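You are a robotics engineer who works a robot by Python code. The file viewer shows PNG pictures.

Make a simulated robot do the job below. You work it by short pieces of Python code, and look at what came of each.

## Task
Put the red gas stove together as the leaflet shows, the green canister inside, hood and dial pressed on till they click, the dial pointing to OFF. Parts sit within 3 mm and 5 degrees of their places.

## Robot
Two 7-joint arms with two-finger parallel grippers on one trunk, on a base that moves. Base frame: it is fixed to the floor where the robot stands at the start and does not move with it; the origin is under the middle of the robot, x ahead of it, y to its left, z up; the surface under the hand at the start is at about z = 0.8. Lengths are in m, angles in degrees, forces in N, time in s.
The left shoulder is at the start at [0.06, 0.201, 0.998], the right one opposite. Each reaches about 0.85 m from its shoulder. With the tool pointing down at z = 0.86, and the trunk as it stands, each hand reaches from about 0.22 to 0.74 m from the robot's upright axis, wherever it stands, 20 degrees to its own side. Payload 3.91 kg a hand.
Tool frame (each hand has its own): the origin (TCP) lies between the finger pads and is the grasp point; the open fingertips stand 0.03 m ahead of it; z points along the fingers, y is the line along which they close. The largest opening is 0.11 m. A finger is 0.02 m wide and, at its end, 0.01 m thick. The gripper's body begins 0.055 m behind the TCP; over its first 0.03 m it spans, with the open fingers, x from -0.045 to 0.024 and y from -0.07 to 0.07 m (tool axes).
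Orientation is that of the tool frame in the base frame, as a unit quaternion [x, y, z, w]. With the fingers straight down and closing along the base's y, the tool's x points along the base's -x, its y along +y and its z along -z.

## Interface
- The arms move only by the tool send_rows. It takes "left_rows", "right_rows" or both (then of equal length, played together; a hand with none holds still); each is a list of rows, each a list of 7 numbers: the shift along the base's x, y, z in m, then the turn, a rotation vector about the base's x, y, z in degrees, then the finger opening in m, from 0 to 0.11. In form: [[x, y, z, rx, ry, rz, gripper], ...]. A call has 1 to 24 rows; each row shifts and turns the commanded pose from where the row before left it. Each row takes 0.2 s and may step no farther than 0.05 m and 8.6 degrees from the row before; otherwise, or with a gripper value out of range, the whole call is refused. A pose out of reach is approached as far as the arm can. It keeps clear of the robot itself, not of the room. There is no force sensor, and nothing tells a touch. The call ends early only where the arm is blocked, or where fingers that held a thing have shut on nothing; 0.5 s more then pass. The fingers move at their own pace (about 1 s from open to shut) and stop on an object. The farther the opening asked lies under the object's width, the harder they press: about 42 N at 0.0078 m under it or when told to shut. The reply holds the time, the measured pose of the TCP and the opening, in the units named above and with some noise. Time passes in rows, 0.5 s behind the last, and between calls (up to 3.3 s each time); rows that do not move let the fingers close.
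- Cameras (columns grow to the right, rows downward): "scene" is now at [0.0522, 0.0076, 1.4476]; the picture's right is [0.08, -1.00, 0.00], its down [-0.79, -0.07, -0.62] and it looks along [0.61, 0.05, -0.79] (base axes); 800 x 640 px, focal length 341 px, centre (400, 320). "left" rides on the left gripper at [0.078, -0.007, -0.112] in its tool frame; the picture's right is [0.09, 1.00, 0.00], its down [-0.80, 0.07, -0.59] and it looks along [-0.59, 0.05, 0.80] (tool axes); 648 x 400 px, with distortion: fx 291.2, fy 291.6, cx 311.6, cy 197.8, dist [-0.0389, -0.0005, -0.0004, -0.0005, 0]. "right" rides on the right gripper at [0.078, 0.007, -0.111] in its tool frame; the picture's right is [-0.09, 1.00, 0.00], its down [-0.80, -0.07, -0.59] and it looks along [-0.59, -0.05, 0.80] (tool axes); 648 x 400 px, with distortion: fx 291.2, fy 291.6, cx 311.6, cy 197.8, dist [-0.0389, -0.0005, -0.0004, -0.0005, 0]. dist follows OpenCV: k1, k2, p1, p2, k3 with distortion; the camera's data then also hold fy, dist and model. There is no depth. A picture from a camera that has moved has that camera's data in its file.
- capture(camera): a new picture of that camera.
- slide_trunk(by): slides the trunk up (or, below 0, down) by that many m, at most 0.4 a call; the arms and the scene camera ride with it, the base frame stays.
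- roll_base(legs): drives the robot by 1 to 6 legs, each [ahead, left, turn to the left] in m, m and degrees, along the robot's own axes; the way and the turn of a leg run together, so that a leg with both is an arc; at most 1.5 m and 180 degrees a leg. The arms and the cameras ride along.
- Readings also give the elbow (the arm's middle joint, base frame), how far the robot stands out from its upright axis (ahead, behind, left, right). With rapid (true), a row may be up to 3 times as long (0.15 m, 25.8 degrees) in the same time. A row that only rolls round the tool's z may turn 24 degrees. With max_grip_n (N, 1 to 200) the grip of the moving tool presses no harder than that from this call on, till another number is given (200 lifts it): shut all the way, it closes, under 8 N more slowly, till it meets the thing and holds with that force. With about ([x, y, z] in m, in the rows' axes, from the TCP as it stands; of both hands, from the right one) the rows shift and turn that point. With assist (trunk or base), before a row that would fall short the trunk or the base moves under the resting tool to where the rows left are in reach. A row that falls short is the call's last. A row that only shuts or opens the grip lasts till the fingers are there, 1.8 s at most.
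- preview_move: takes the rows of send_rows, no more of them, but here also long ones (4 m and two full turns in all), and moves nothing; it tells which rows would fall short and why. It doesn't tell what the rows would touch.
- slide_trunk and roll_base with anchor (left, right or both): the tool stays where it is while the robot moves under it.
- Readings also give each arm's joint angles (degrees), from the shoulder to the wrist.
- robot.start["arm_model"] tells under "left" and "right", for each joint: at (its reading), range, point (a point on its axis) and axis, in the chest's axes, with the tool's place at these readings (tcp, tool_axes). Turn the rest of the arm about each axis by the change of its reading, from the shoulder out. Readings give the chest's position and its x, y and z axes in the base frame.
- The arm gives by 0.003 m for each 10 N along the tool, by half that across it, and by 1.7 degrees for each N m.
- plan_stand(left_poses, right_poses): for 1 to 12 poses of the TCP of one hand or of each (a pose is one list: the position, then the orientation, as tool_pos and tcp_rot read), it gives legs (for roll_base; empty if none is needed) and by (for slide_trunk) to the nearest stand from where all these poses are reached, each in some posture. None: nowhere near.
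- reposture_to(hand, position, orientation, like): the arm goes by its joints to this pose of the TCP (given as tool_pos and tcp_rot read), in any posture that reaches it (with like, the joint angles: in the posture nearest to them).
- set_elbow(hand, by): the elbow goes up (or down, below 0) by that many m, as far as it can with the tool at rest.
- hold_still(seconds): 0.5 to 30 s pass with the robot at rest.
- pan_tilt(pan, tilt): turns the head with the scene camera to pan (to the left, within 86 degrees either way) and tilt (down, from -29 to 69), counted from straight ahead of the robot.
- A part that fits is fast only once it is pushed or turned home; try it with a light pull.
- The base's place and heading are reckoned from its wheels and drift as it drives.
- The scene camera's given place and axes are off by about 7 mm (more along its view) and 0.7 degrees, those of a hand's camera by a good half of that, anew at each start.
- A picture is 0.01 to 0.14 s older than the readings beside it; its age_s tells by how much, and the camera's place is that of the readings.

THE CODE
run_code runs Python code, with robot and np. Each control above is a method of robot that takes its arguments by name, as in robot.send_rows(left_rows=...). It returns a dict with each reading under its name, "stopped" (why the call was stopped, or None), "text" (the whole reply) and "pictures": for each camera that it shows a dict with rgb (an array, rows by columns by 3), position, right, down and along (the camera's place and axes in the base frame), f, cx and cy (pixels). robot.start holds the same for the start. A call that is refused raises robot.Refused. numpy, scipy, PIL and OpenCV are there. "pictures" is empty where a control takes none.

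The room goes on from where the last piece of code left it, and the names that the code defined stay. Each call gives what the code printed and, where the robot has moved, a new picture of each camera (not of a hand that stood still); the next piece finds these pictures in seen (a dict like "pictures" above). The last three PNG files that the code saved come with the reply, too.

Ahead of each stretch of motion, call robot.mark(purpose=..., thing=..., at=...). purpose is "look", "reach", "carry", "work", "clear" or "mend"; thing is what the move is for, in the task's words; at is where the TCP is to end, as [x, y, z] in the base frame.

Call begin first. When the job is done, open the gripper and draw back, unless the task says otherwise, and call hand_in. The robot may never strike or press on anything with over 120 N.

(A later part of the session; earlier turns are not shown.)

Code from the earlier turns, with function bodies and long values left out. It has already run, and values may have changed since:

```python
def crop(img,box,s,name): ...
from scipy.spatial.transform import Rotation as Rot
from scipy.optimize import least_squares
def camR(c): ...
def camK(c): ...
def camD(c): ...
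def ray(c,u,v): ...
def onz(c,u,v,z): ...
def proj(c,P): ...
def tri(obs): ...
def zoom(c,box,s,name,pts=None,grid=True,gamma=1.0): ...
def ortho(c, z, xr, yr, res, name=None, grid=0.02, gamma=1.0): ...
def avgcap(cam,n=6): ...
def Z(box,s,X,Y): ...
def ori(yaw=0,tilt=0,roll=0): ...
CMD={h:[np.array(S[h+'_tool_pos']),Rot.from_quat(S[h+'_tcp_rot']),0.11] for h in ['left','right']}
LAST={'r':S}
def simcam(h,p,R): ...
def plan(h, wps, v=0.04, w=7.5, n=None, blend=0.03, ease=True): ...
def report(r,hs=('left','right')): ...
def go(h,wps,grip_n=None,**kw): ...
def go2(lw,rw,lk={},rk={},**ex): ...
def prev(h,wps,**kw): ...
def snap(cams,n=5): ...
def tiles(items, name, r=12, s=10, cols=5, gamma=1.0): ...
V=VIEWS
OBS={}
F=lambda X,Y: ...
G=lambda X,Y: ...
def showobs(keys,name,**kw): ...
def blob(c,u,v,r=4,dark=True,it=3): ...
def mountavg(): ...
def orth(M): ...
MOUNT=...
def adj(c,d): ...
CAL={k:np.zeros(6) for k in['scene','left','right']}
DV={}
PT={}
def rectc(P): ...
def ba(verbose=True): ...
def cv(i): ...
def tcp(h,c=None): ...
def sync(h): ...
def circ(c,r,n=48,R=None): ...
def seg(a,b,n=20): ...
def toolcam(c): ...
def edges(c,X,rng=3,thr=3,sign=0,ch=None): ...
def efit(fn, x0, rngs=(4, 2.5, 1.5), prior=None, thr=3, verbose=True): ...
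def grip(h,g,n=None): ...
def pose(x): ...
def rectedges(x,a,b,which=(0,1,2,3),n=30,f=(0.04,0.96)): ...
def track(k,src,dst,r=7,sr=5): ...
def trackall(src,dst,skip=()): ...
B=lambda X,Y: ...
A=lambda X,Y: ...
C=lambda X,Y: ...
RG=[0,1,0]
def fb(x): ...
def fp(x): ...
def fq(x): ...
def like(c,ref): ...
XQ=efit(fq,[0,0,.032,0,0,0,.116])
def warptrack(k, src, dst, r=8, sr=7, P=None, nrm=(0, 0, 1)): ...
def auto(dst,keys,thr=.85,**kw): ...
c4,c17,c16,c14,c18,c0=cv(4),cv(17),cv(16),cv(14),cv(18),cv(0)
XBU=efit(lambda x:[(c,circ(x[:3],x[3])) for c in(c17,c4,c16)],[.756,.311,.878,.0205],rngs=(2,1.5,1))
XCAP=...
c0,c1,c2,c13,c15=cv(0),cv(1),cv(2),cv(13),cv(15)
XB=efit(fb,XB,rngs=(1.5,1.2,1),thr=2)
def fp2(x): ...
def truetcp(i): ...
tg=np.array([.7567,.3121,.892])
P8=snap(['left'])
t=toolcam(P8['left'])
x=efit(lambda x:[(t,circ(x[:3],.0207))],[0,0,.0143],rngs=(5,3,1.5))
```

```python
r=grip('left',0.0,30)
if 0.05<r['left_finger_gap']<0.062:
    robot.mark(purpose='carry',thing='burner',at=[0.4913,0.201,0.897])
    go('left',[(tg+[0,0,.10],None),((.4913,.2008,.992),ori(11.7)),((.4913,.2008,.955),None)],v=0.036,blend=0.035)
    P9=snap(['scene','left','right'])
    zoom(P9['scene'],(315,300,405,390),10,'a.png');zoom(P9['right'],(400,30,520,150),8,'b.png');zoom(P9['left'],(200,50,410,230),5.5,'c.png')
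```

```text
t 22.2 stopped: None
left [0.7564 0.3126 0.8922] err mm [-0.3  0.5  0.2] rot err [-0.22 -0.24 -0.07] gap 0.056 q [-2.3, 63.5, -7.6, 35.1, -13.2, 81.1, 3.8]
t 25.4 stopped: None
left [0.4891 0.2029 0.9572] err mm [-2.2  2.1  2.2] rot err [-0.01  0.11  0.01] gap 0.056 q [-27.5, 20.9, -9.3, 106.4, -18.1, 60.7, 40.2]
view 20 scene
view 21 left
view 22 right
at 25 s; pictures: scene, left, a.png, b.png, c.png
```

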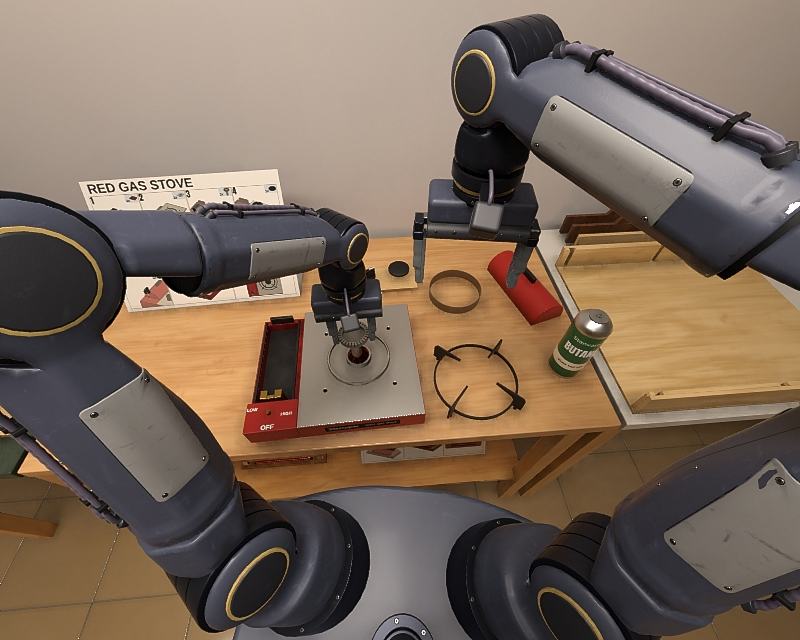

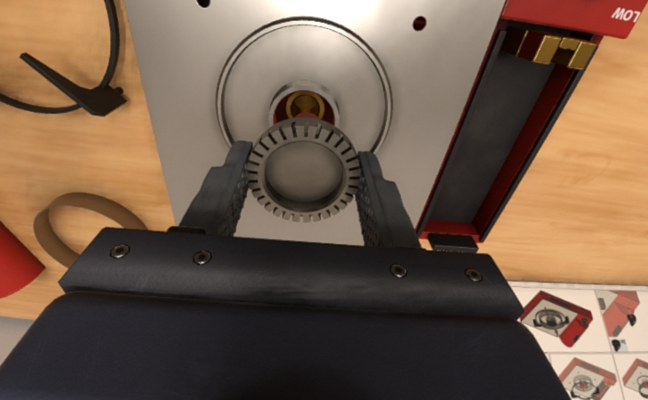

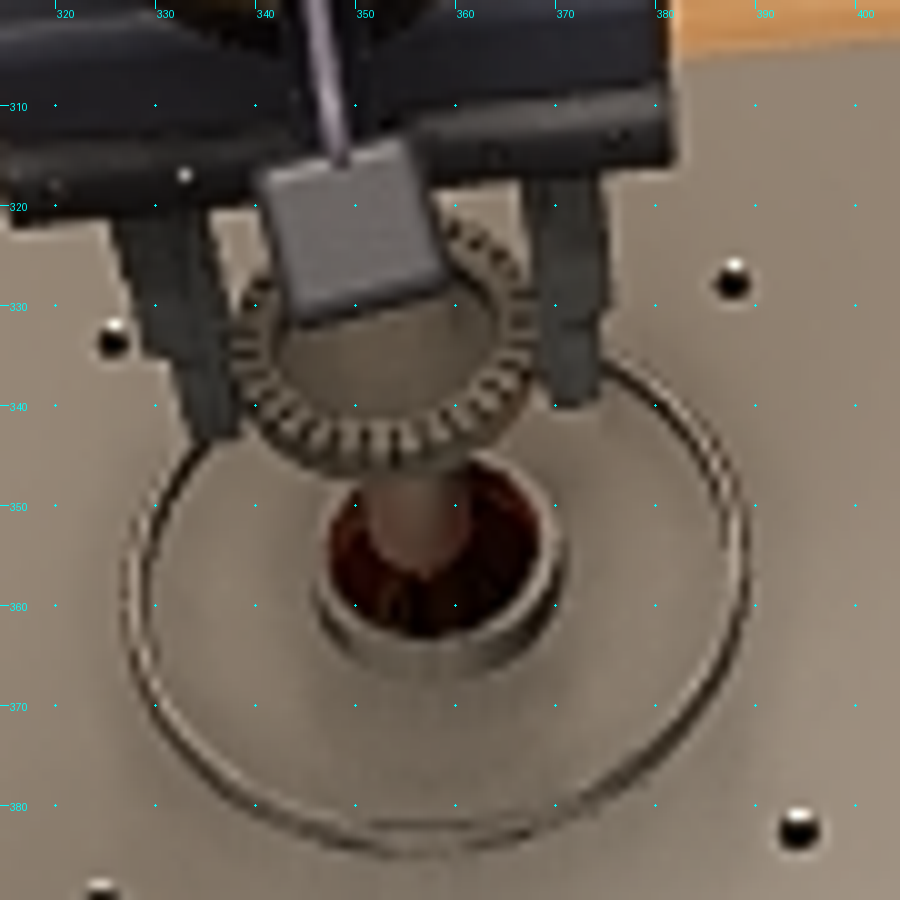

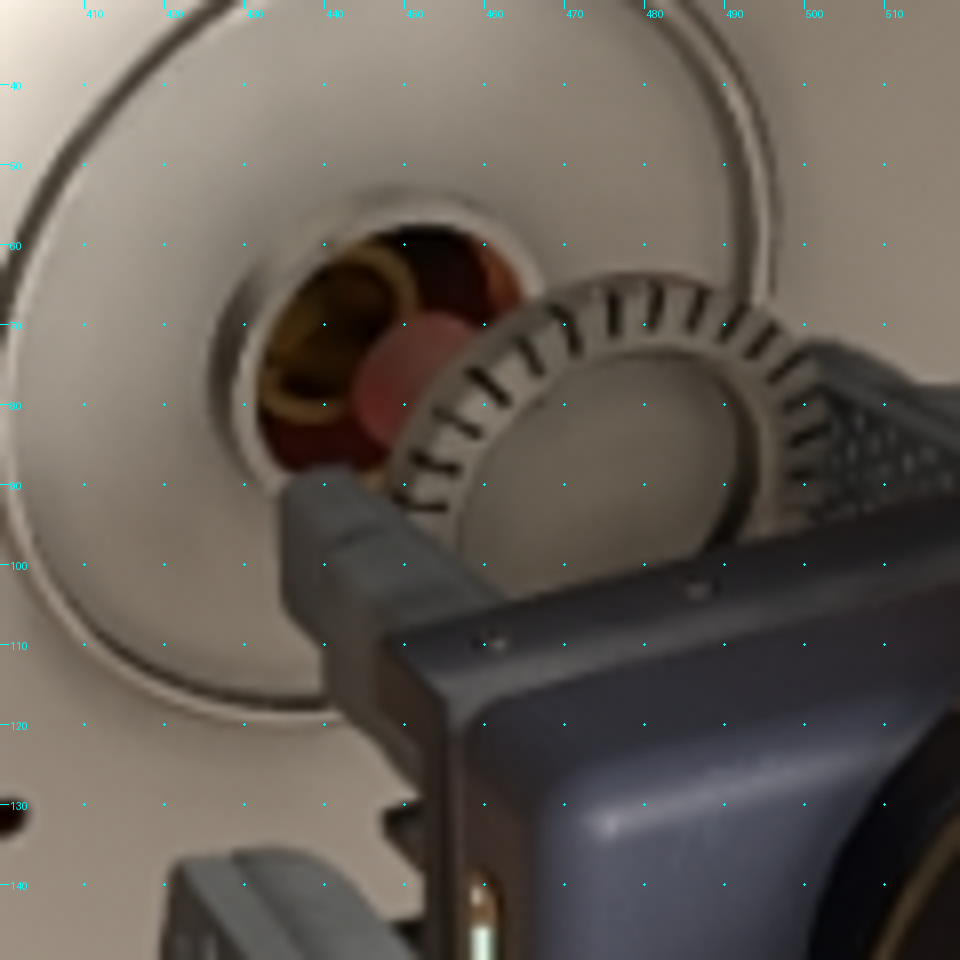

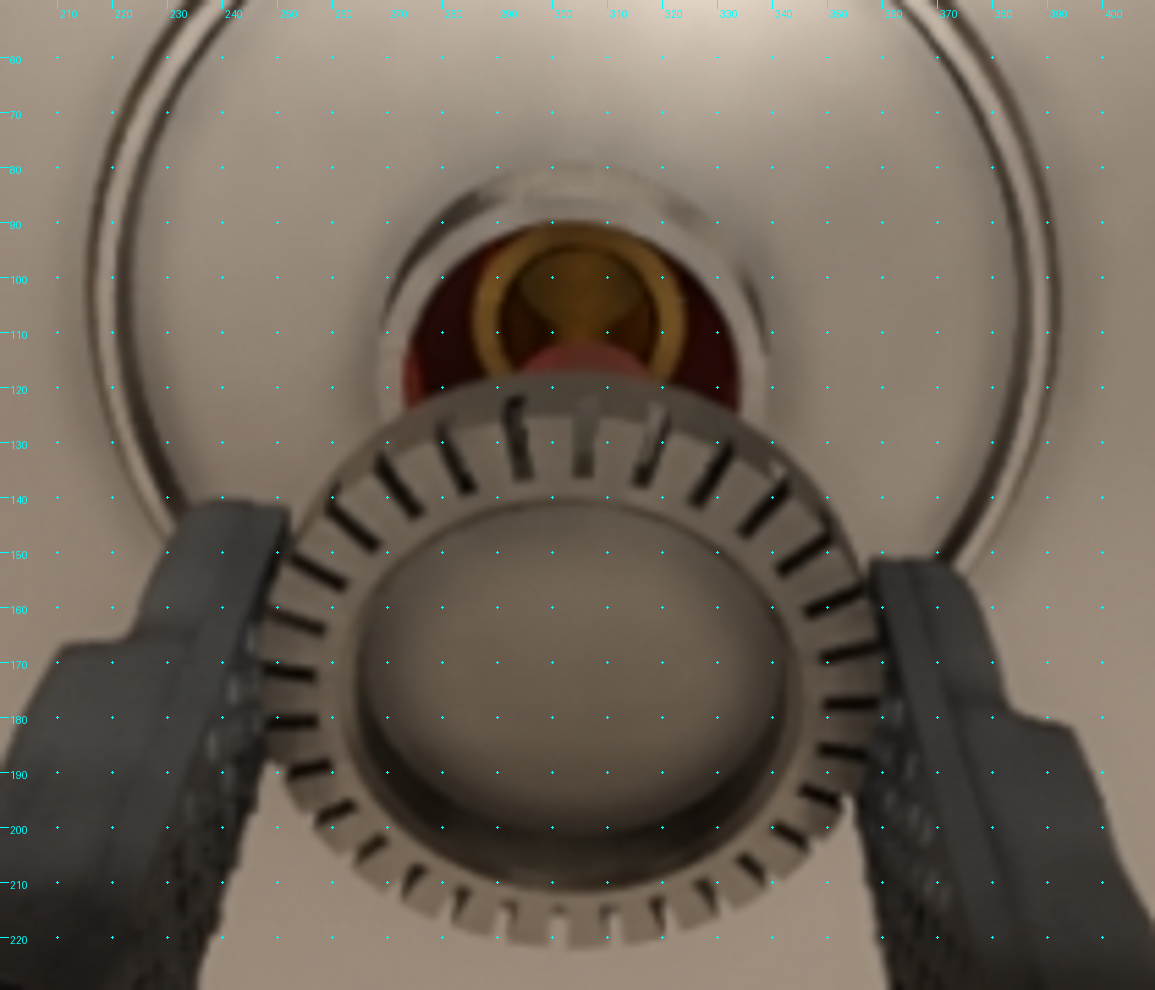

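```python
for c in V: c['loose']=1.7 if c['name']!='scene' else 1
def hole(i,k):
    c=cv(i);P=PT[k]; x=efit(lambda x:[(c,circ([x[0],x[1],P[2]],x[2],20))],[P[0],P[1],.0042],rngs=(4,2,1.5),verbose=False,prior=[.01,.01,.0005]); OBS[k][i]=tuple(proj(c,[x[0],x[1],P[2]])[0]); print(k,i,np.round(OBS[k][i],1),((x[:2]-P[:2])*1e3).round(1))
def reg(i):
    ks=[k for k in OBS if i in OBS[k] and k in PT];X=np.array([PT[k] for k in ks]);uv=np.array([OBS[k][i] for k in ks]);c=V[i]
    lo=1.7 if c['name']!='scene' else 1;c['loose']=lo
    f=lambda d:np.r_[(proj(adj(c,CAL[c['name']]+d),X)-uv).ravel()/.35,d/np.r_[[.0005]*3,[.0012]*3]/lo]
    s=least_squares(f,np.zeros(6),loss='cauchy',f_scale=2,x_scale=.001);DV[i]=s.x
    print('reg',i,(s.x[:3]*1e3).round(1),np.degrees(s.x[3:]).round(2),{k:np.round(np.linalg.norm(a)*.35,1).item() for k,a in zip(ks,f(s.x)[:-6].reshape(-1,2))})
auto(21,['brassR','brassL','t3','bayFarL'],sr=5);hole(21,'p3');hole(21,'p4');reg(21)
auto(20,['p1','p3','p4','t1','t2','brassR','tablec','leafBL'],sr=2);reg(20)
auto(22,['p1','p4','t1','t2','t3','tablec','boardR','lfburn'],sr=3);reg(22)
print(truetcp(21)[0])
def arc(c,r,a0,a1,n=20,R=None):
    a=np.radians(np.linspace(a0,a1,n));X=np.c_[r*np.cos(a),r*np.sin(a),0*a];return np.array(c)+(X if R is None else R.apply(X))
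c20,c21,c22,c11=cv(20),cv(21),cv(22),cv(11)
XS=efit(lambda x:[(c21,arc(x[:3],x[3],80,140,8)),(c21,arc(x[:3],x[3],240,310,8)),(c21,arc(x[:3],x[4],90,290)),(c1,circ(x[:3],x[4])),(c1,circ(x[:3],x[3]),0,RG),(c2,circ(x[:3],x[4])),(c2,circ(x[:3],x[3]),0,RG),(c11,arc(x[:3],x[3],-70,90),0,RG),(c11,arc(x[:3],x[4],-70,90))],[.491,.2008,.842,.0147,.011],rngs=(1.5,1,1),thr=1.5)
XST=efit(lambda x:[(c21,arc(x[:3],x[3],140,240)),(c22,arc(x[:3],x[3],150,310)),(c20,arc(x[:3],x[3],110,280))],[.4905,.2015,.873,.0095],rngs=(2.5,1.5,1),thr=1.5)
XH=efit(lambda x:[(c21,arc(x[:3],x[3],100,280)),(c22,arc(x[:3],x[3],150,310)),(c20,arc(x[:3],x[3],110,280))],[.4905,.2015,.942,.0207],rngs=(2.5,1.5,1),thr=1.5)
```

```text
brassR 0.97 [ 2.5 -1. ]; brassL 0.97 [3.75 0.25]; t3 0.97 [ 0.5 -0.5]; bayFarL 0.9 [ 3.5  -1.25]; <- 21
p3 21 [419.   23.1] [-0.5  1.2]
p4 21 [203.   -0.7] [-0.5  1.3]
reg 21 [-1.3 -0.3  0.7] [ 0.02  0.04 -0.05] {'bayFarL': 2.5, 'brassR': 0.6, 'brassL': 1.3, 't3': 0.4, 'p3': 0.4, 'p4': 0.6}
p1 0.92 [0.   0.25]; p3 0.94 [0.25 0.75]; p4 0.9 [0.   0.25]; t1 0.99 [0.25 0.  ]; t2 0.99 [0.25 0.25]; brassR 0.97 [0.  0.5]; tablec 0.98 [0.25 0.25]; leafBL 0.91 [0.5 1. ]; <- 20
reg 20 [ 0.1 -0.1 -0.1] [-0.04  0.02 -0.04] {'brassR': 0.3, 'leafBL': 0.7, 't1': 0.6, 't2': 0.6, 'tablec': 0.5, 'p1': 0.4, 'p3': 0.3, 'p4': 0.1}
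p1 0.98 [0.75 0.25]; p4 0.99 [1. 0.]; t1 0.99 [0.75 0.  ]; t2 1.0 [0.75 0.  ]; t3 1.0 [0.5 0. ]; tablec 1.0 [0.75 0.  ]; boardR 0.99 [0.75 0.25]; <- 22
reg 22 [-0.8 -0.2  0.3] [-0.    0.05 -0.03] {'boardR': 0.1, 't1': 0.2, 't2': 0.3, 't3': 0.1, 'tablec': 0.3, 'p1': 0.1, 'p4': 0.1}
[0.4911 0.2022 0.9554]
fit [0.4914 0.2008 0.8421 0.015  0.0115] med [(8, 0.15), (7, 0.51), (16, 0.71), (48, 0.1), (48, 0.11), (48, 0.19), (45, 0.19), (20, 0.21), (20, 0.2)]
fit [0.4897 0.2017 0.8783 0.0099] med [(20, 0.08), (20, 0.1), (20, 0.14)]
fit [0.4894 0.2017 0.9465 0.021 ] med [(18, 0.1), (15, 0.12), (17, 0.46)]
at 25 s; pictures: none, as the robot has not moved
```

```python
t=toolcam(V[21])
for zh in(.010,.012,.014):
    a=efit(lambda x:[(t,arc([x[0],x[1],zh],x[2],-55,55,30)),(t,arc([x[0],x[1],zh],x[2],115,245,40))],[0,0,.029],rngs=(4,2,1.5),verbose=False)
    b=efit(lambda x:[(t,arc([x[0],x[1],zh+.068],.0099,-45,45))],[0,0],rngs=(3,2,1.5),verbose=False)
    print(zh,'head',a,'stem',b)
x=efit(lambda x:[(t,circ(x[:3]+pose([0,0,0,x[3],0,0]).apply([.067,s*.067,0]),.0042,24)) for s in(1,-1)]+[(t,arc(x[:3]+[0,0,-.0105],.022,-90,90))]+[(t,e) for e in rectedges(np.r_[x,0,0],.134,.116,(1,3),f=(.28,.72))],[0,0,.0955,0])
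for dz in(.017,.018,.019):print(efit(lambda y:[(t,arc([*y,x[2]+dz],.015,50,110,8)),(t,arc([*y,x[2]+dz],.015,-110,-50,8)),(t,arc([*y,x[2]+dz],.0115,-100,100))],[0,-.001],rngs=(2,1,1),thr=1.5,verbose=False))
print(V[21]['position'],tcp('left')[::2])
```

```text
0.01 head [ 0.001  -0.0001  0.0284] stem [ 0.0012 -0.0002]
0.012 head [-0.0003 -0.      0.0289] stem [ 0.0005 -0.0002]
0.014 head [-0.0007 -0.      0.0301] stem [-0.0002 -0.0001]
fit [ 0.0013 -0.0018  0.096   0.0584] med [(24, 0.23), (9, 0.62), (20, 0.32), (30, 0.1), (30, 0.09)]
[ 0.0009 -0.0017]
[ 0.0006 -0.0017]
[ 0.0003 -0.0017]
[0.4156 0.1806 1.0671] (array([0.4898, 0.2031, 0.9567]), array([0.4905, 0.2034, 0.9561]))
at 25 s; pictures: none, as the robot has not moved
```

```python
p=CMD['left'][0]+[.0008,-.0013,0]
go('left',[(p+[0,0,-.02],None),(p+[0,0,-.063],None)],v=0.013,blend=.005)
P10=snap(['scene','left','right'])
t=toolcam(P10['left'])
a=efit(lambda x:[(t,arc([x[0],x[1],.012],x[2],-55,55,30)),(t,arc([x[0],x[1],.012],x[2],115,245,40))],[0,0,.029],rngs=(4,2,1.5))
def platetool(t,z0,x0=0,y0=0,yaw=0,f=(.28,.72)):
    return efit(lambda x:[(t,circ(x[:3]+pose([0,0,0,x[3],0,0]).apply([.067,s*.067,0]),.0042,24)) for s in(1,-1)]+[(t,e) for e in rectedges(np.r_[x,0,0],.134,.116,(1,3),f=f)],[x0,y0,z0,yaw])
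platetool(t,.033)
zoom(P10['scene'],(315,300,405,390),10,'a.png');zoom(P10['right'],(400,30,520,150),8,'b.png')
```

```text
t 27.1 stopped: None
left [0.4907 0.2011 0.895 ] err mm [-1.4  1.6  3. ] rot err [0.22 0.14 0.01] gap 0.056 q [-25.6, 27.5, -10.3, 110.7, -19.5, 49.6, 41.4]
view 23 scene
view 24 left
view 25 right
fit [-0.0004  0.0001  0.0291] med [(20, 0.26), (19, 0.17)]
fit [ 0.0016 -0.      0.0352  0.1105] med [(24, 0.28), (13, 0.28), (29, 0.11), (30, 0.1)]
at 27 s; pictures: scene, left, a.png, b.png
```

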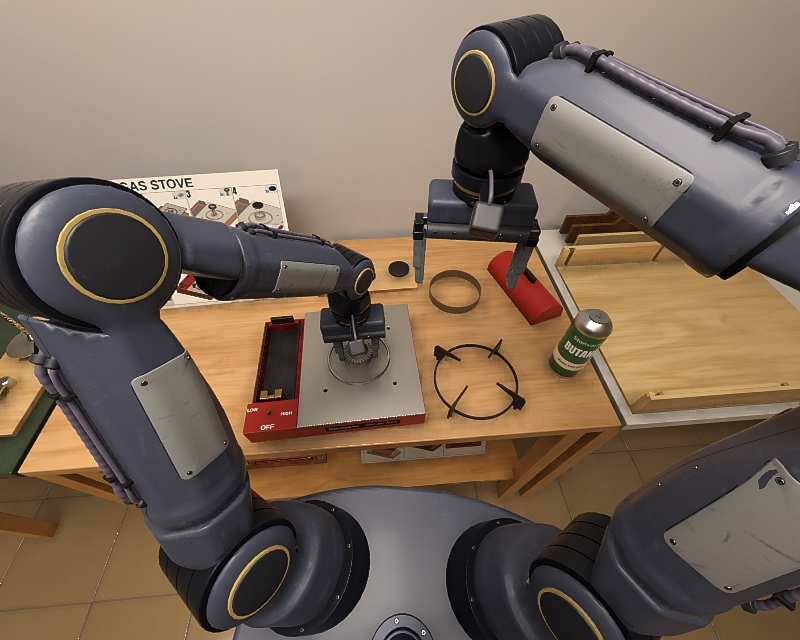

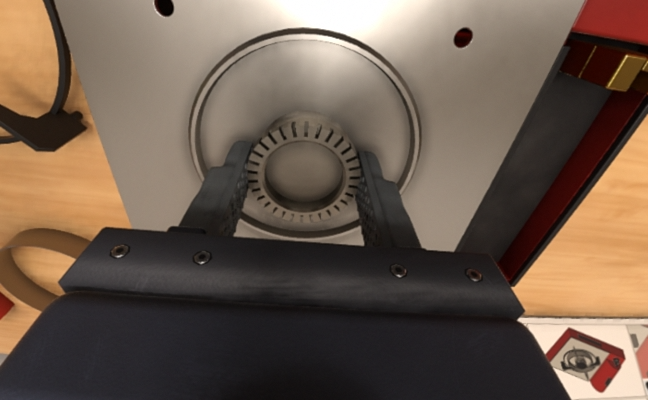

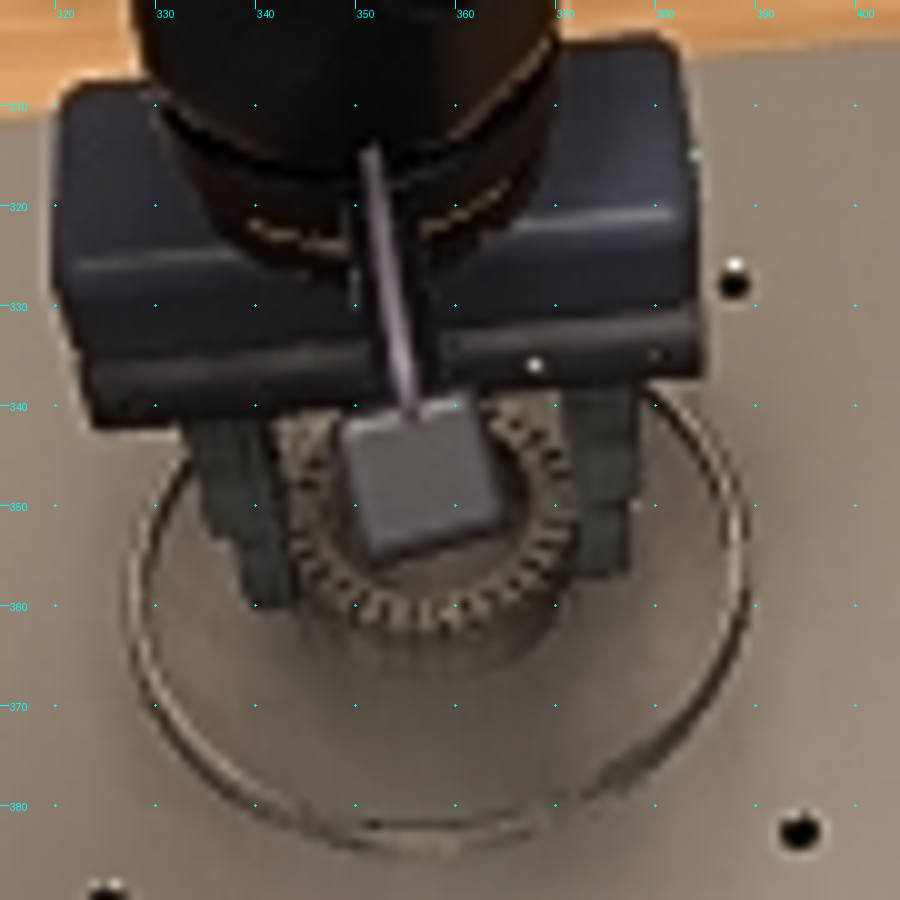

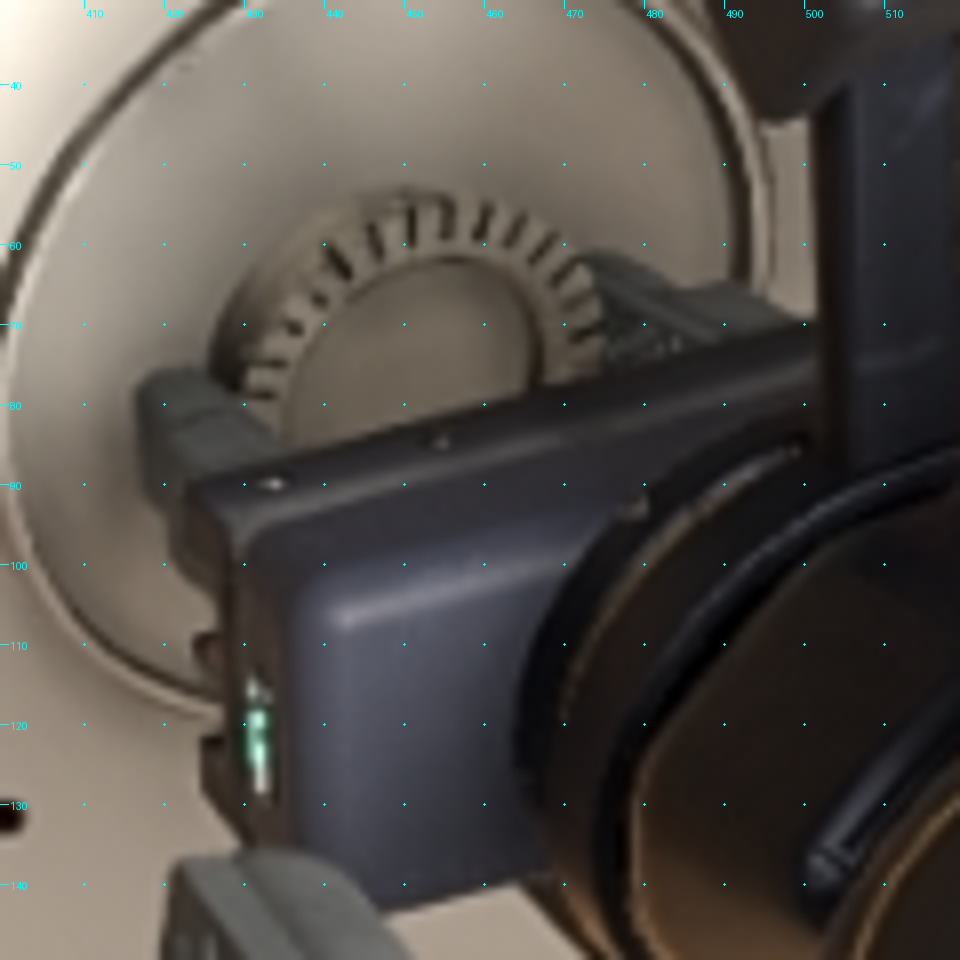

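```python
auto(19,['leafBR','lfburn','boardL'],sr=6);reg(19);print(truetcp(19)[0])
c19=cv(19)
def sil(c,ctr,r,far=True,n=24,half=80):
    a=np.degrees(np.arctan2(*(np.array(ctr)-c['position'])[[1,0]]))+(0 if far else 180); return arc(ctr,r,a-half,a+half,n)
XCAP=efit(lambda x:[(c,sil(c,x[:3],x[3])) for c in(c17,c18,c16,c4,c19)]+[(c,sil(c,x[:3]-[0,0,x[4]],x[3],False)) for c in(c17,c18,c16,c4,c19)],[.799,.146,.8225,.029,.006],rngs=(5,3,1.5,1))
zoom(c19,(15,90,225,205),7,'a.png',gamma=.6,pts=proj(c19,np.r_[circ(XCAP[:3],XCAP[3]),circ(XCAP[:3]-[0,0,XCAP[4]],XCAP[3])]))
zoom(c4,(0,30,80,90),12,'b.png',gamma=.6,pts=proj(c4,np.r_[circ(XCAP[:3],XCAP[3]),circ(XCAP[:3]-[0,0,XCAP[4]],XCAP[3]),circ([*XCAP[:2],.809],.02)]))
for tl in(6,10,14):
    R=ori(-10,tl);p=np.array([*XCAP[:2],.819])-R.apply([0,0,.023]);print(tl,p);prev('left',[(CMD['left'][0]+[0,0,.05],None),(p+[-.02,0,.06],R),(p,None)])
```

```text
leafBR 0.97 [ 2.25 -2.  ]; lfburn 0.97 [ 4.75 -1.75]; boardL 0.95 [ 1.5  -2.25]; <- 19
reg 19 [-0.5  0.5  1.8] [0.07 0.03 0.06] {'leafBR': 0.5, 'boardL': 0.3, 'lfburn': 0.1}
[0.7572 0.313  0.8899]
fit [0.8009 0.1462 0.8225 0.0283 0.006 ] med [(24, 0.4), (24, 0.1), (24, 0.3), (13, 0.13), (24, 0.08), (22, 0.43), (24, 0.08), (24, 0.1), (6, 0.23), (18, 0.22)]
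6 [0.7985 0.1466 0.8419]
12 rows: every row is in reach
10 [0.7969 0.1469 0.8417]
12 rows: every row is in reach
14 [0.7954 0.1471 0.8413]
12 rows: every row is in reach
at 27 s; pictures: scene, a.png, b.png
```

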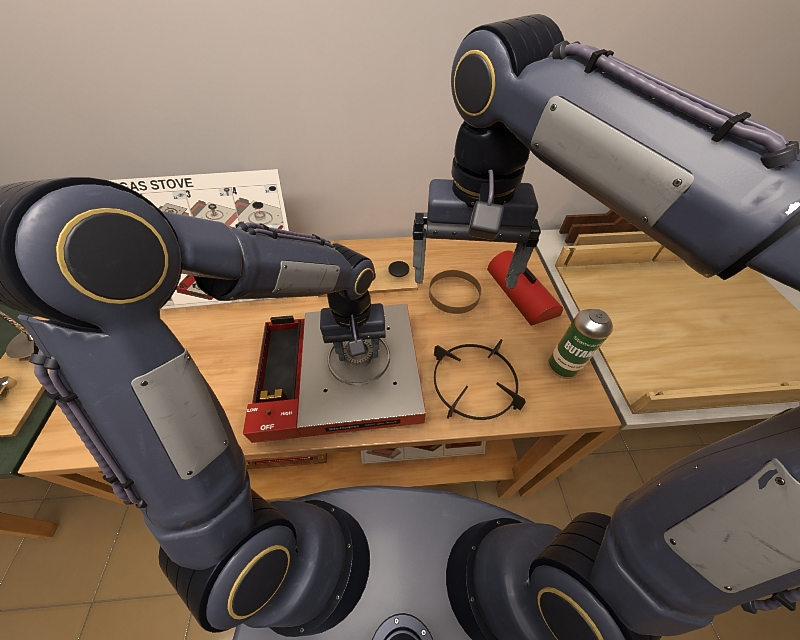

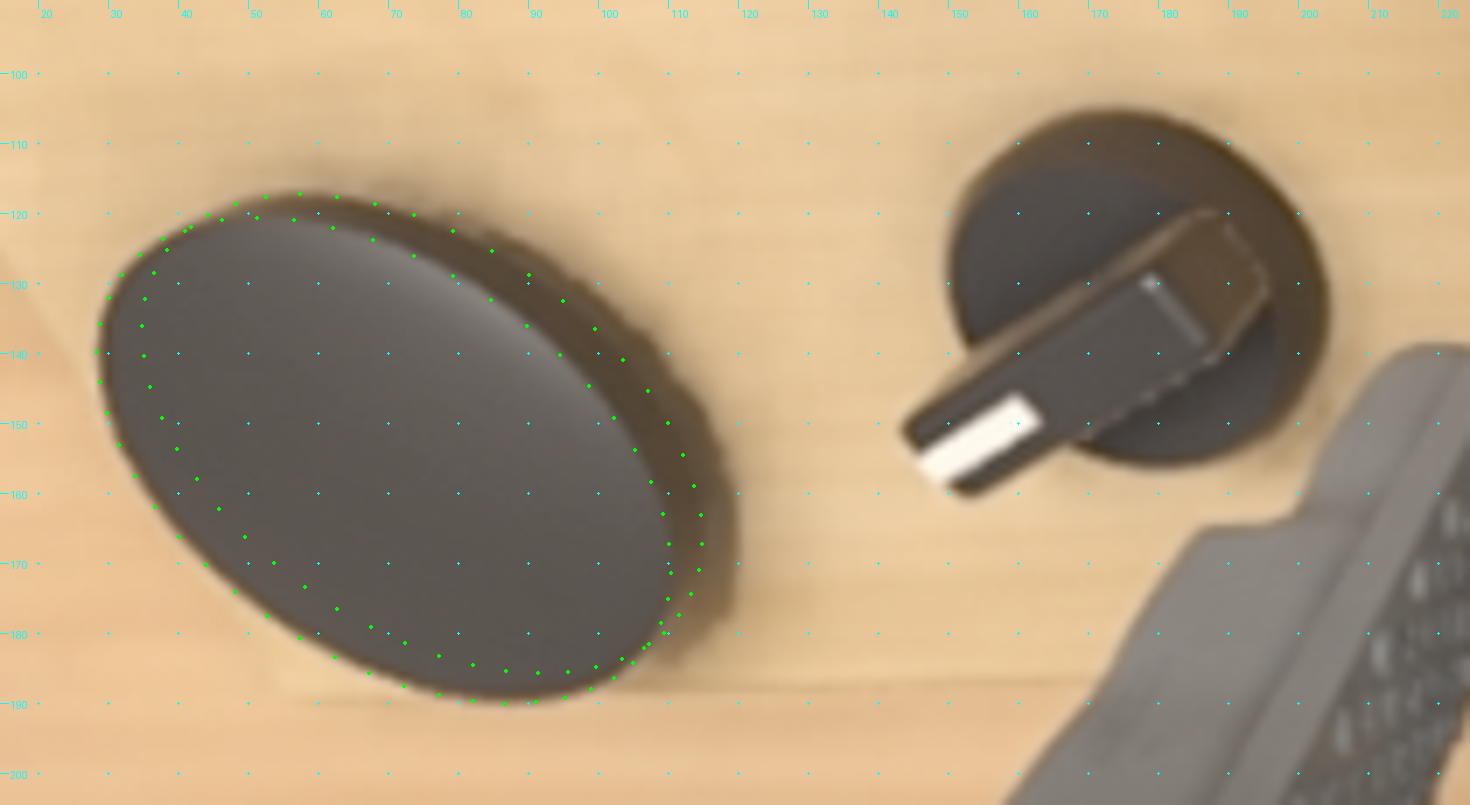

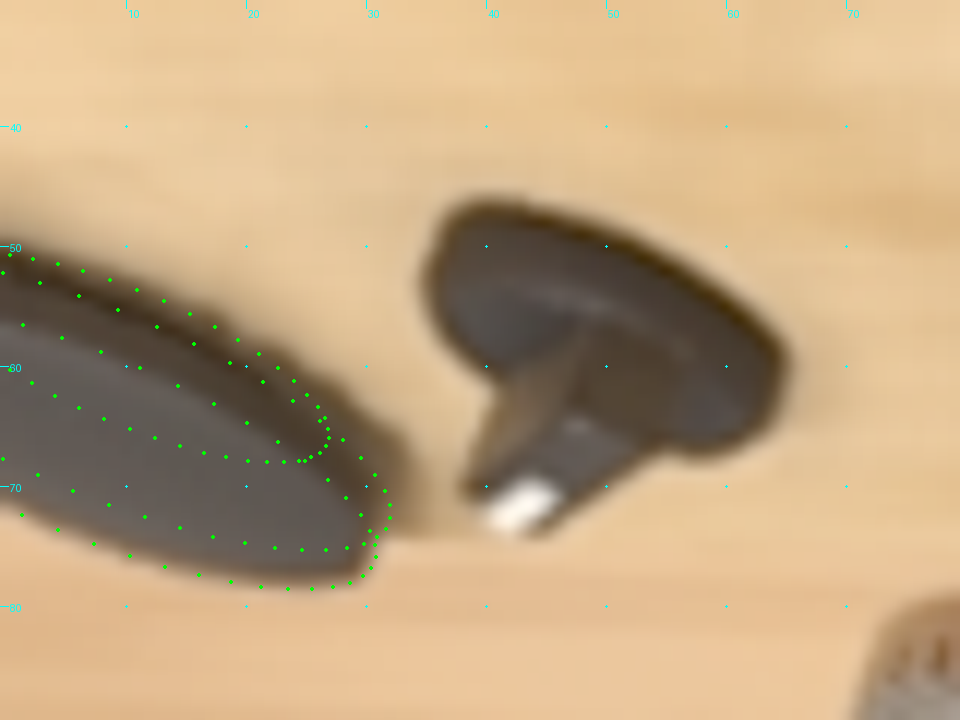

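```python
robot.mark(purpose='clear',thing='burner',at=[0.492,0.2,0.95])
grip('left',0.072)
Rc=ori(-8,8);pc=np.array([.8005,.1457,.8175])-Rc.apply([0,0,.03])+[.0004,0,0]
robot.mark(purpose='reach',thing='burner cap',at=pc.round(4).tolist())
go('left',[(CMD['left'][0]+[0,0,.06],None),(pc+[-.06,.01,.09],ori(-6,8)),(pc+[0,0,.04],Rc),(pc,None,0.072)],v=0.036)
P11=snap(['scene','left','right']);t=toolcam(P11['left'])
def relcam(c,R):
    # hand camera with the TCP at the origin, base axes
    o=adj(simcam(c['name'],[0,0,0],R),CAL[c['name']]);o['rgb']=c['rgb'];o['id']=c['id'];return o
t=relcam(P11['left'],tcp('left')[1])
x=efit(lambda x:[(t,sil(t,x[:3],.0283)),(t,sil(t,x[:3]-[0,0,.006],.0283,False))],XCAP[:3]-pc+[0,0,.001],rngs=(5,3,1.5))
print('tip',Rc.apply([0,0,.03]))
zoom(t,(190,70,420,230),5.5,'a.png',pts=proj(t,np.r_[circ(x[:3],.0283),circ(x[:3]-[0,0,.006],.0283)]),gamma=.7)
zoom(P11['right'],(400,30,520,150),8,'b.png');zoom(P11['scene'],(315,310,405,400),10,'c.png')
```

```text
t 27.9 stopped: None
left [0.491 0.2   0.89 ] err mm [-1.1  0.5 -2. ] rot err [-0.02  0.23  0.01] gap 0.072 q [-25.2, 27.8, -10.2, 111.0, -19.3, 48.8, 41.1]
t 31.5 stopped: None
left [0.7952 0.1475 0.8464] err mm [-1.6  1.2 -0.8] rot err [ 0.08 -0.17  0.07] gap 0.072 q [-13.2, 77.9, -3.5, 24.1, -17.4, 74.4, 7.2]
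view 26 scene
view 27 left
view 28 right
fit [ 0.0043  0.0003 -0.0215] med [(24, 0.1), (24, 0.1)]
tip [ 0.0041 -0.0006 -0.0297]
at 32 s; pictures: scene, left, a.png, b.png, c.png
```

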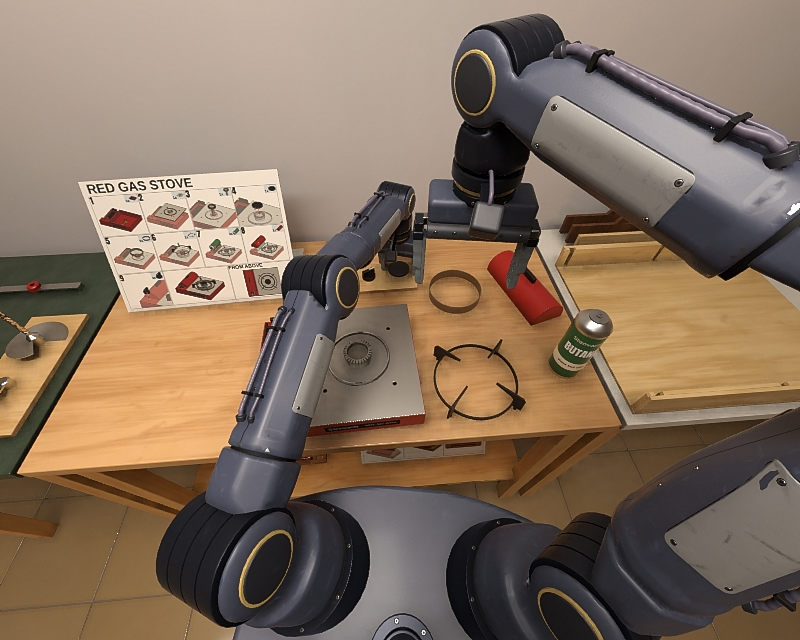

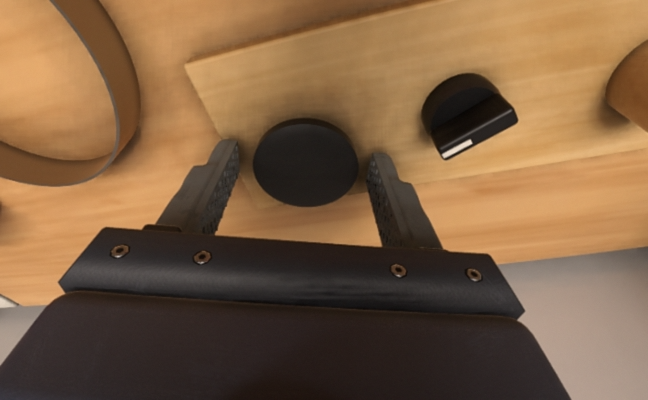

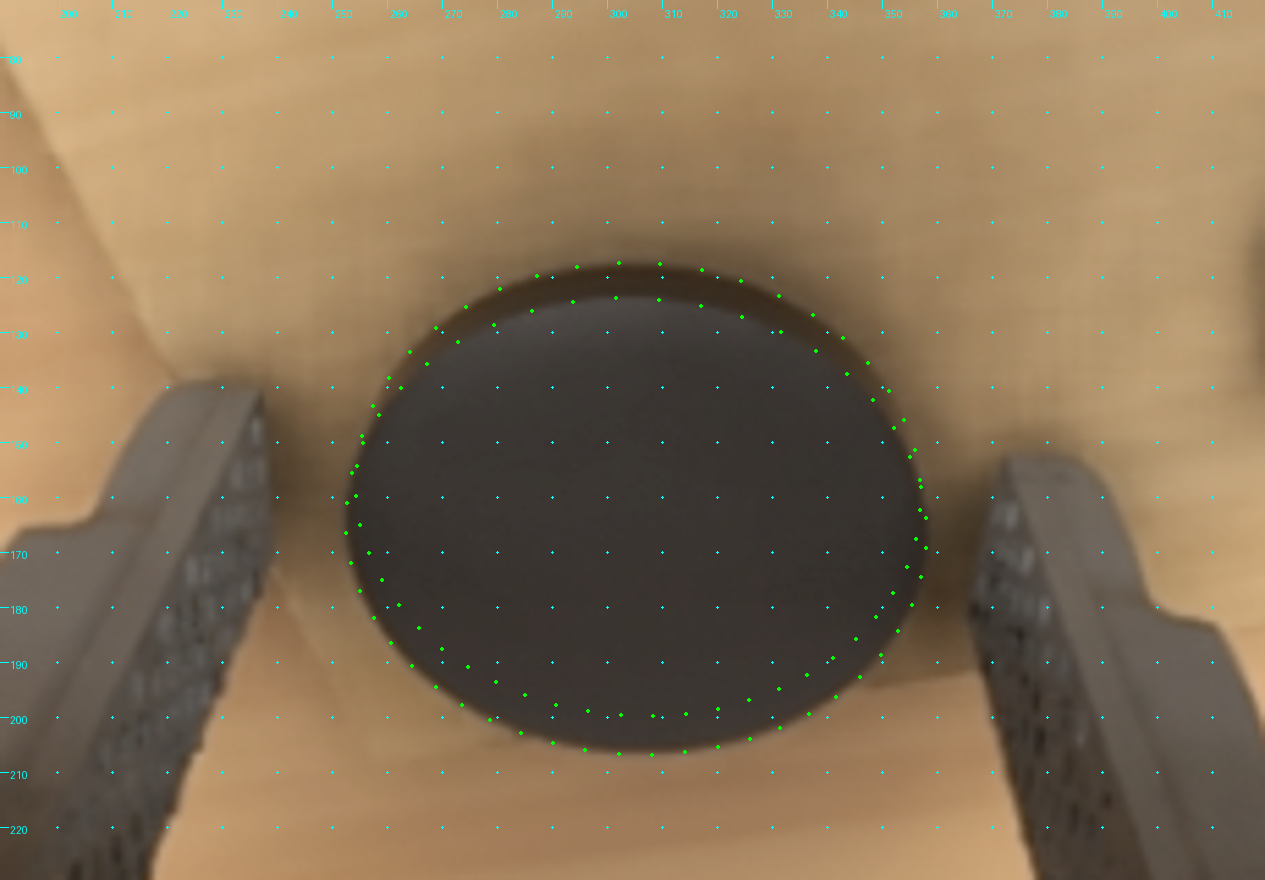

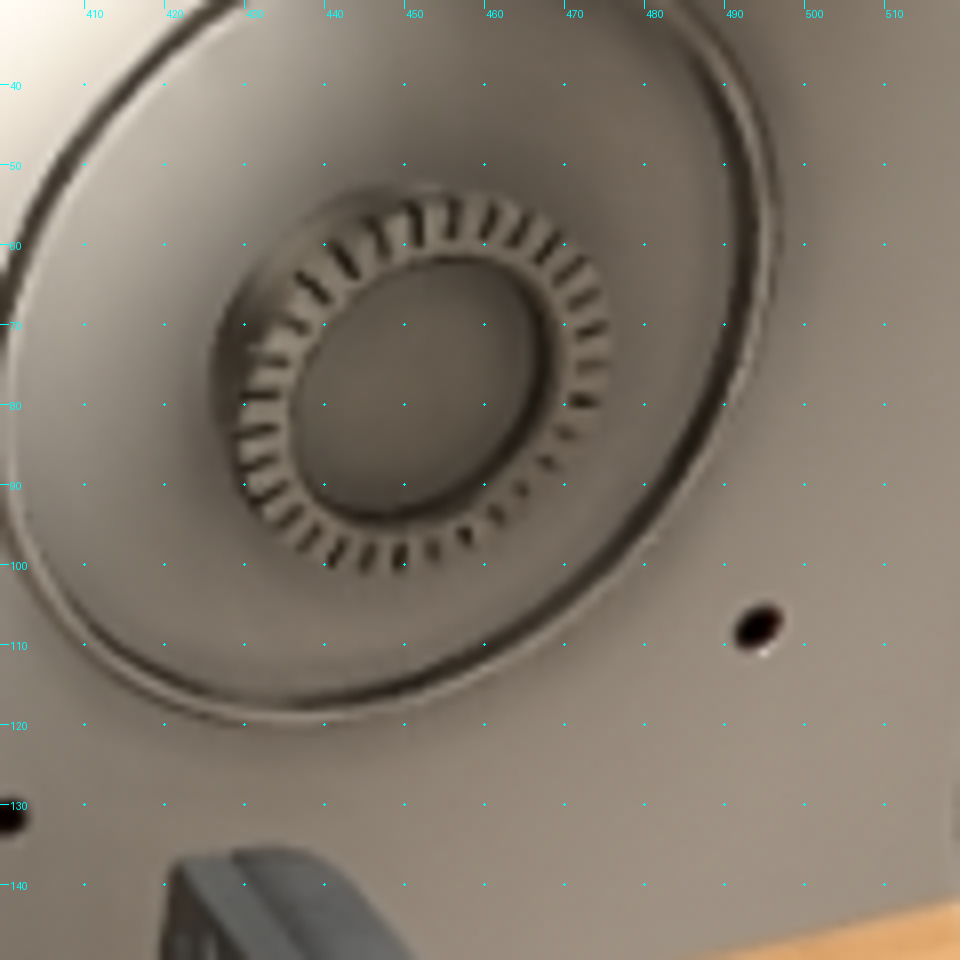

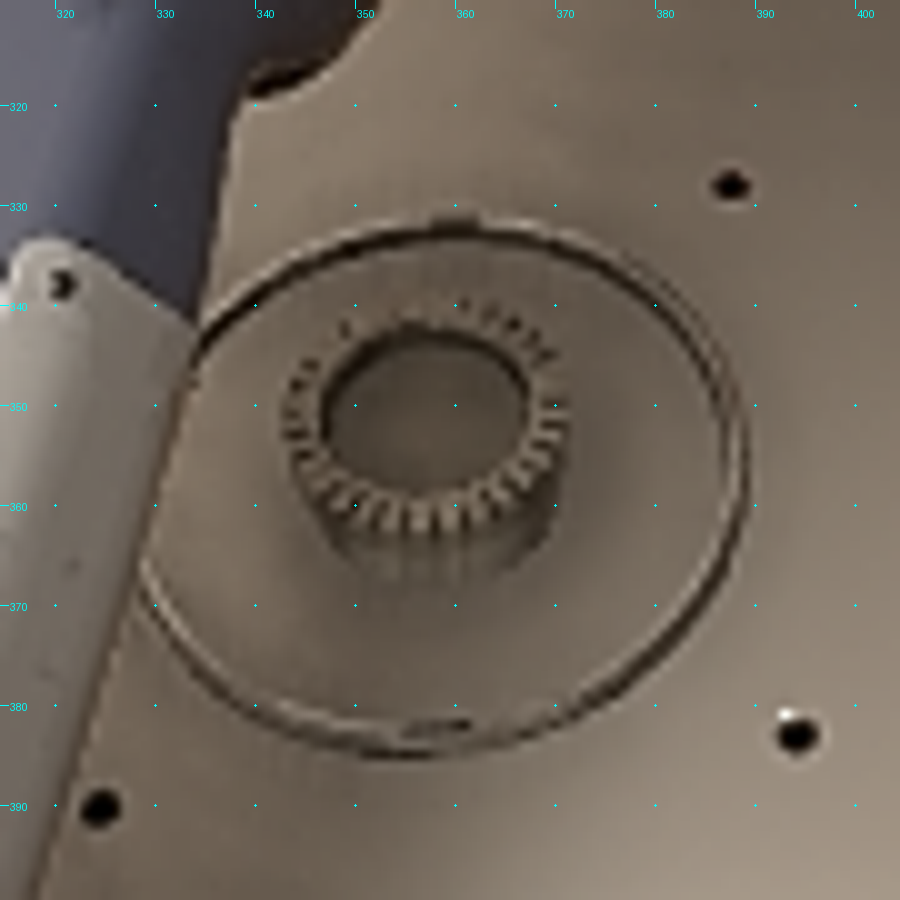

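```python
auto(26,['p1','p3','p4','t1','t2','tablec','leafBL','lfburn'],sr=2);reg(26)
auto(28,['p1','p2','p4','t1','t2','t3','tablec'],sr=3);reg(28)
c26,c28=cv(26),cv(28)
XH=efit(lambda x:[(c28,circ(x[:3],x[3])),(c26,circ(x[:3],x[3]))],[.4912,.2005,.883,.0212],rngs=(1.5,1,1),thr=1.5)
go('left',[(CMD['left'][0]+[.0003,.0007,.0015],None,0.064)])
r=grip('left',0.0,20)
if 0.05<r['left_finger_gap']<0.06:
    Rp=ori(0,8);pp=np.array([.4915,.2,.883+.0005])-Rp.apply([0,0,.03])
    robot.mark(purpose='carry',thing='burner cap',at=pp.round(4).tolist())
    go('left',[(CMD['left'][0]+[-.005,0,.045],None),((.68,.165,.95),None),(pp+[0,0,.045],Rp),(pp+[0,0,.02],None)],v=0.036,blend=.03)
    P12=snap(['scene','left','right']);t=relcam(P12['left'],tcp('left')[1])
    xc=efit(lambda x:[(t,sil(t,x[:3],.0283,half=65)),(t,sil(t,x[:3]-[0,0,.006],.0283,False,half=65))],[.004,0,-.023],rngs=(4,2,1.5))
    zoom(t,(190,60,420,230),5.5,'a.png',pts=proj(t,np.r_[circ(xc[:3],.0283),circ(xc[:3]-[0,0,.006],.0283)]),gamma=.7)
    zoom(P12['right'],(400,30,520,150),8,'b.png');zoom(P12['scene'],(315,310,405,400),10,'c.png')
```

```text
p1 0.97 [-0.25  0.25]; p3 0.87 [-0.25  0.5 ]; p4 0.94 [0.  0.5]; t1 0.99 [0.25 0.  ]; t2 0.99 [0.25 0.25]; tablec 0.99 [0.25 0.  ]; leafBL 0.99 [0.   0.25]; lfburn 0.97 [0.   0.25]; <- 26
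reg 26 [-0.1 -0.1  0.1] [-0.03 -0.01 -0.04] {'leafBL': 0.0, 'lfburn': 0.1, 't1': 0.9, 't2': 0.7, 'tablec': 0.3, 'p1': 0.3, 'p3': 0.2, 'p4': 0.1}
p1 0.99 [0.75 0.25]; p2 0.99 [1.   0.25]; p4 0.99 [0.75 0.  ]; t1 0.99 [0.75 0.  ]; t2 1.0 [0.5 0. ]; t3 1.0 [0.5 0. ]; tablec 1.0 [0.75 0.25]; <- 28
reg 28 [-0.4 -0.2  0.5] [-0.01  0.08 -0.  ] {'t1': 0.2, 't2': 0.3, 't3': 0.2, 'tablec': 0.2, 'p1': 0.1, 'p2': 0.2, 'p4': 0.1}
fit [0.4907 0.2002 0.8843 0.0209] med [(48, 0.19), (48, 0.21)]
t 32.3 stopped: None
left [0.7952 0.1486 0.8484] err mm [-1.9  1.6 -0.3] rot err [ 0.09 -0.05  0.07] gap 0.0638 q [-13.1, 78.2, -3.4, 23.1, -17.4, 75.2, 6.8]
t 33.4 stopped: None
left [0.7953 0.1485 0.8486] err mm [-1.8  1.5 -0.1] rot err [-0.24 -0.03 -0.07] gap 0.0554 q [-13.0, 78.3, -3.3, 22.9, -17.2, 75.3, 6.7]
t 36.6 stopped: None
left [0.4841 0.2008 0.9328] err mm [-3.2  0.8 -0.4] rot err [-0.24 -0.02  0.21] gap 0.0554 q [-29.0, 19.1, -9.6, 115.0, -24.9, 48.0, 35.6]
view 29 scene
view 30 left
view 31 right
fit [ 0.0031 -0.0001 -0.0243] med [(24, 0.03), (19, 0.1)]
at 37 s; pictures: scene, left, a.png, b.png, c.png
```

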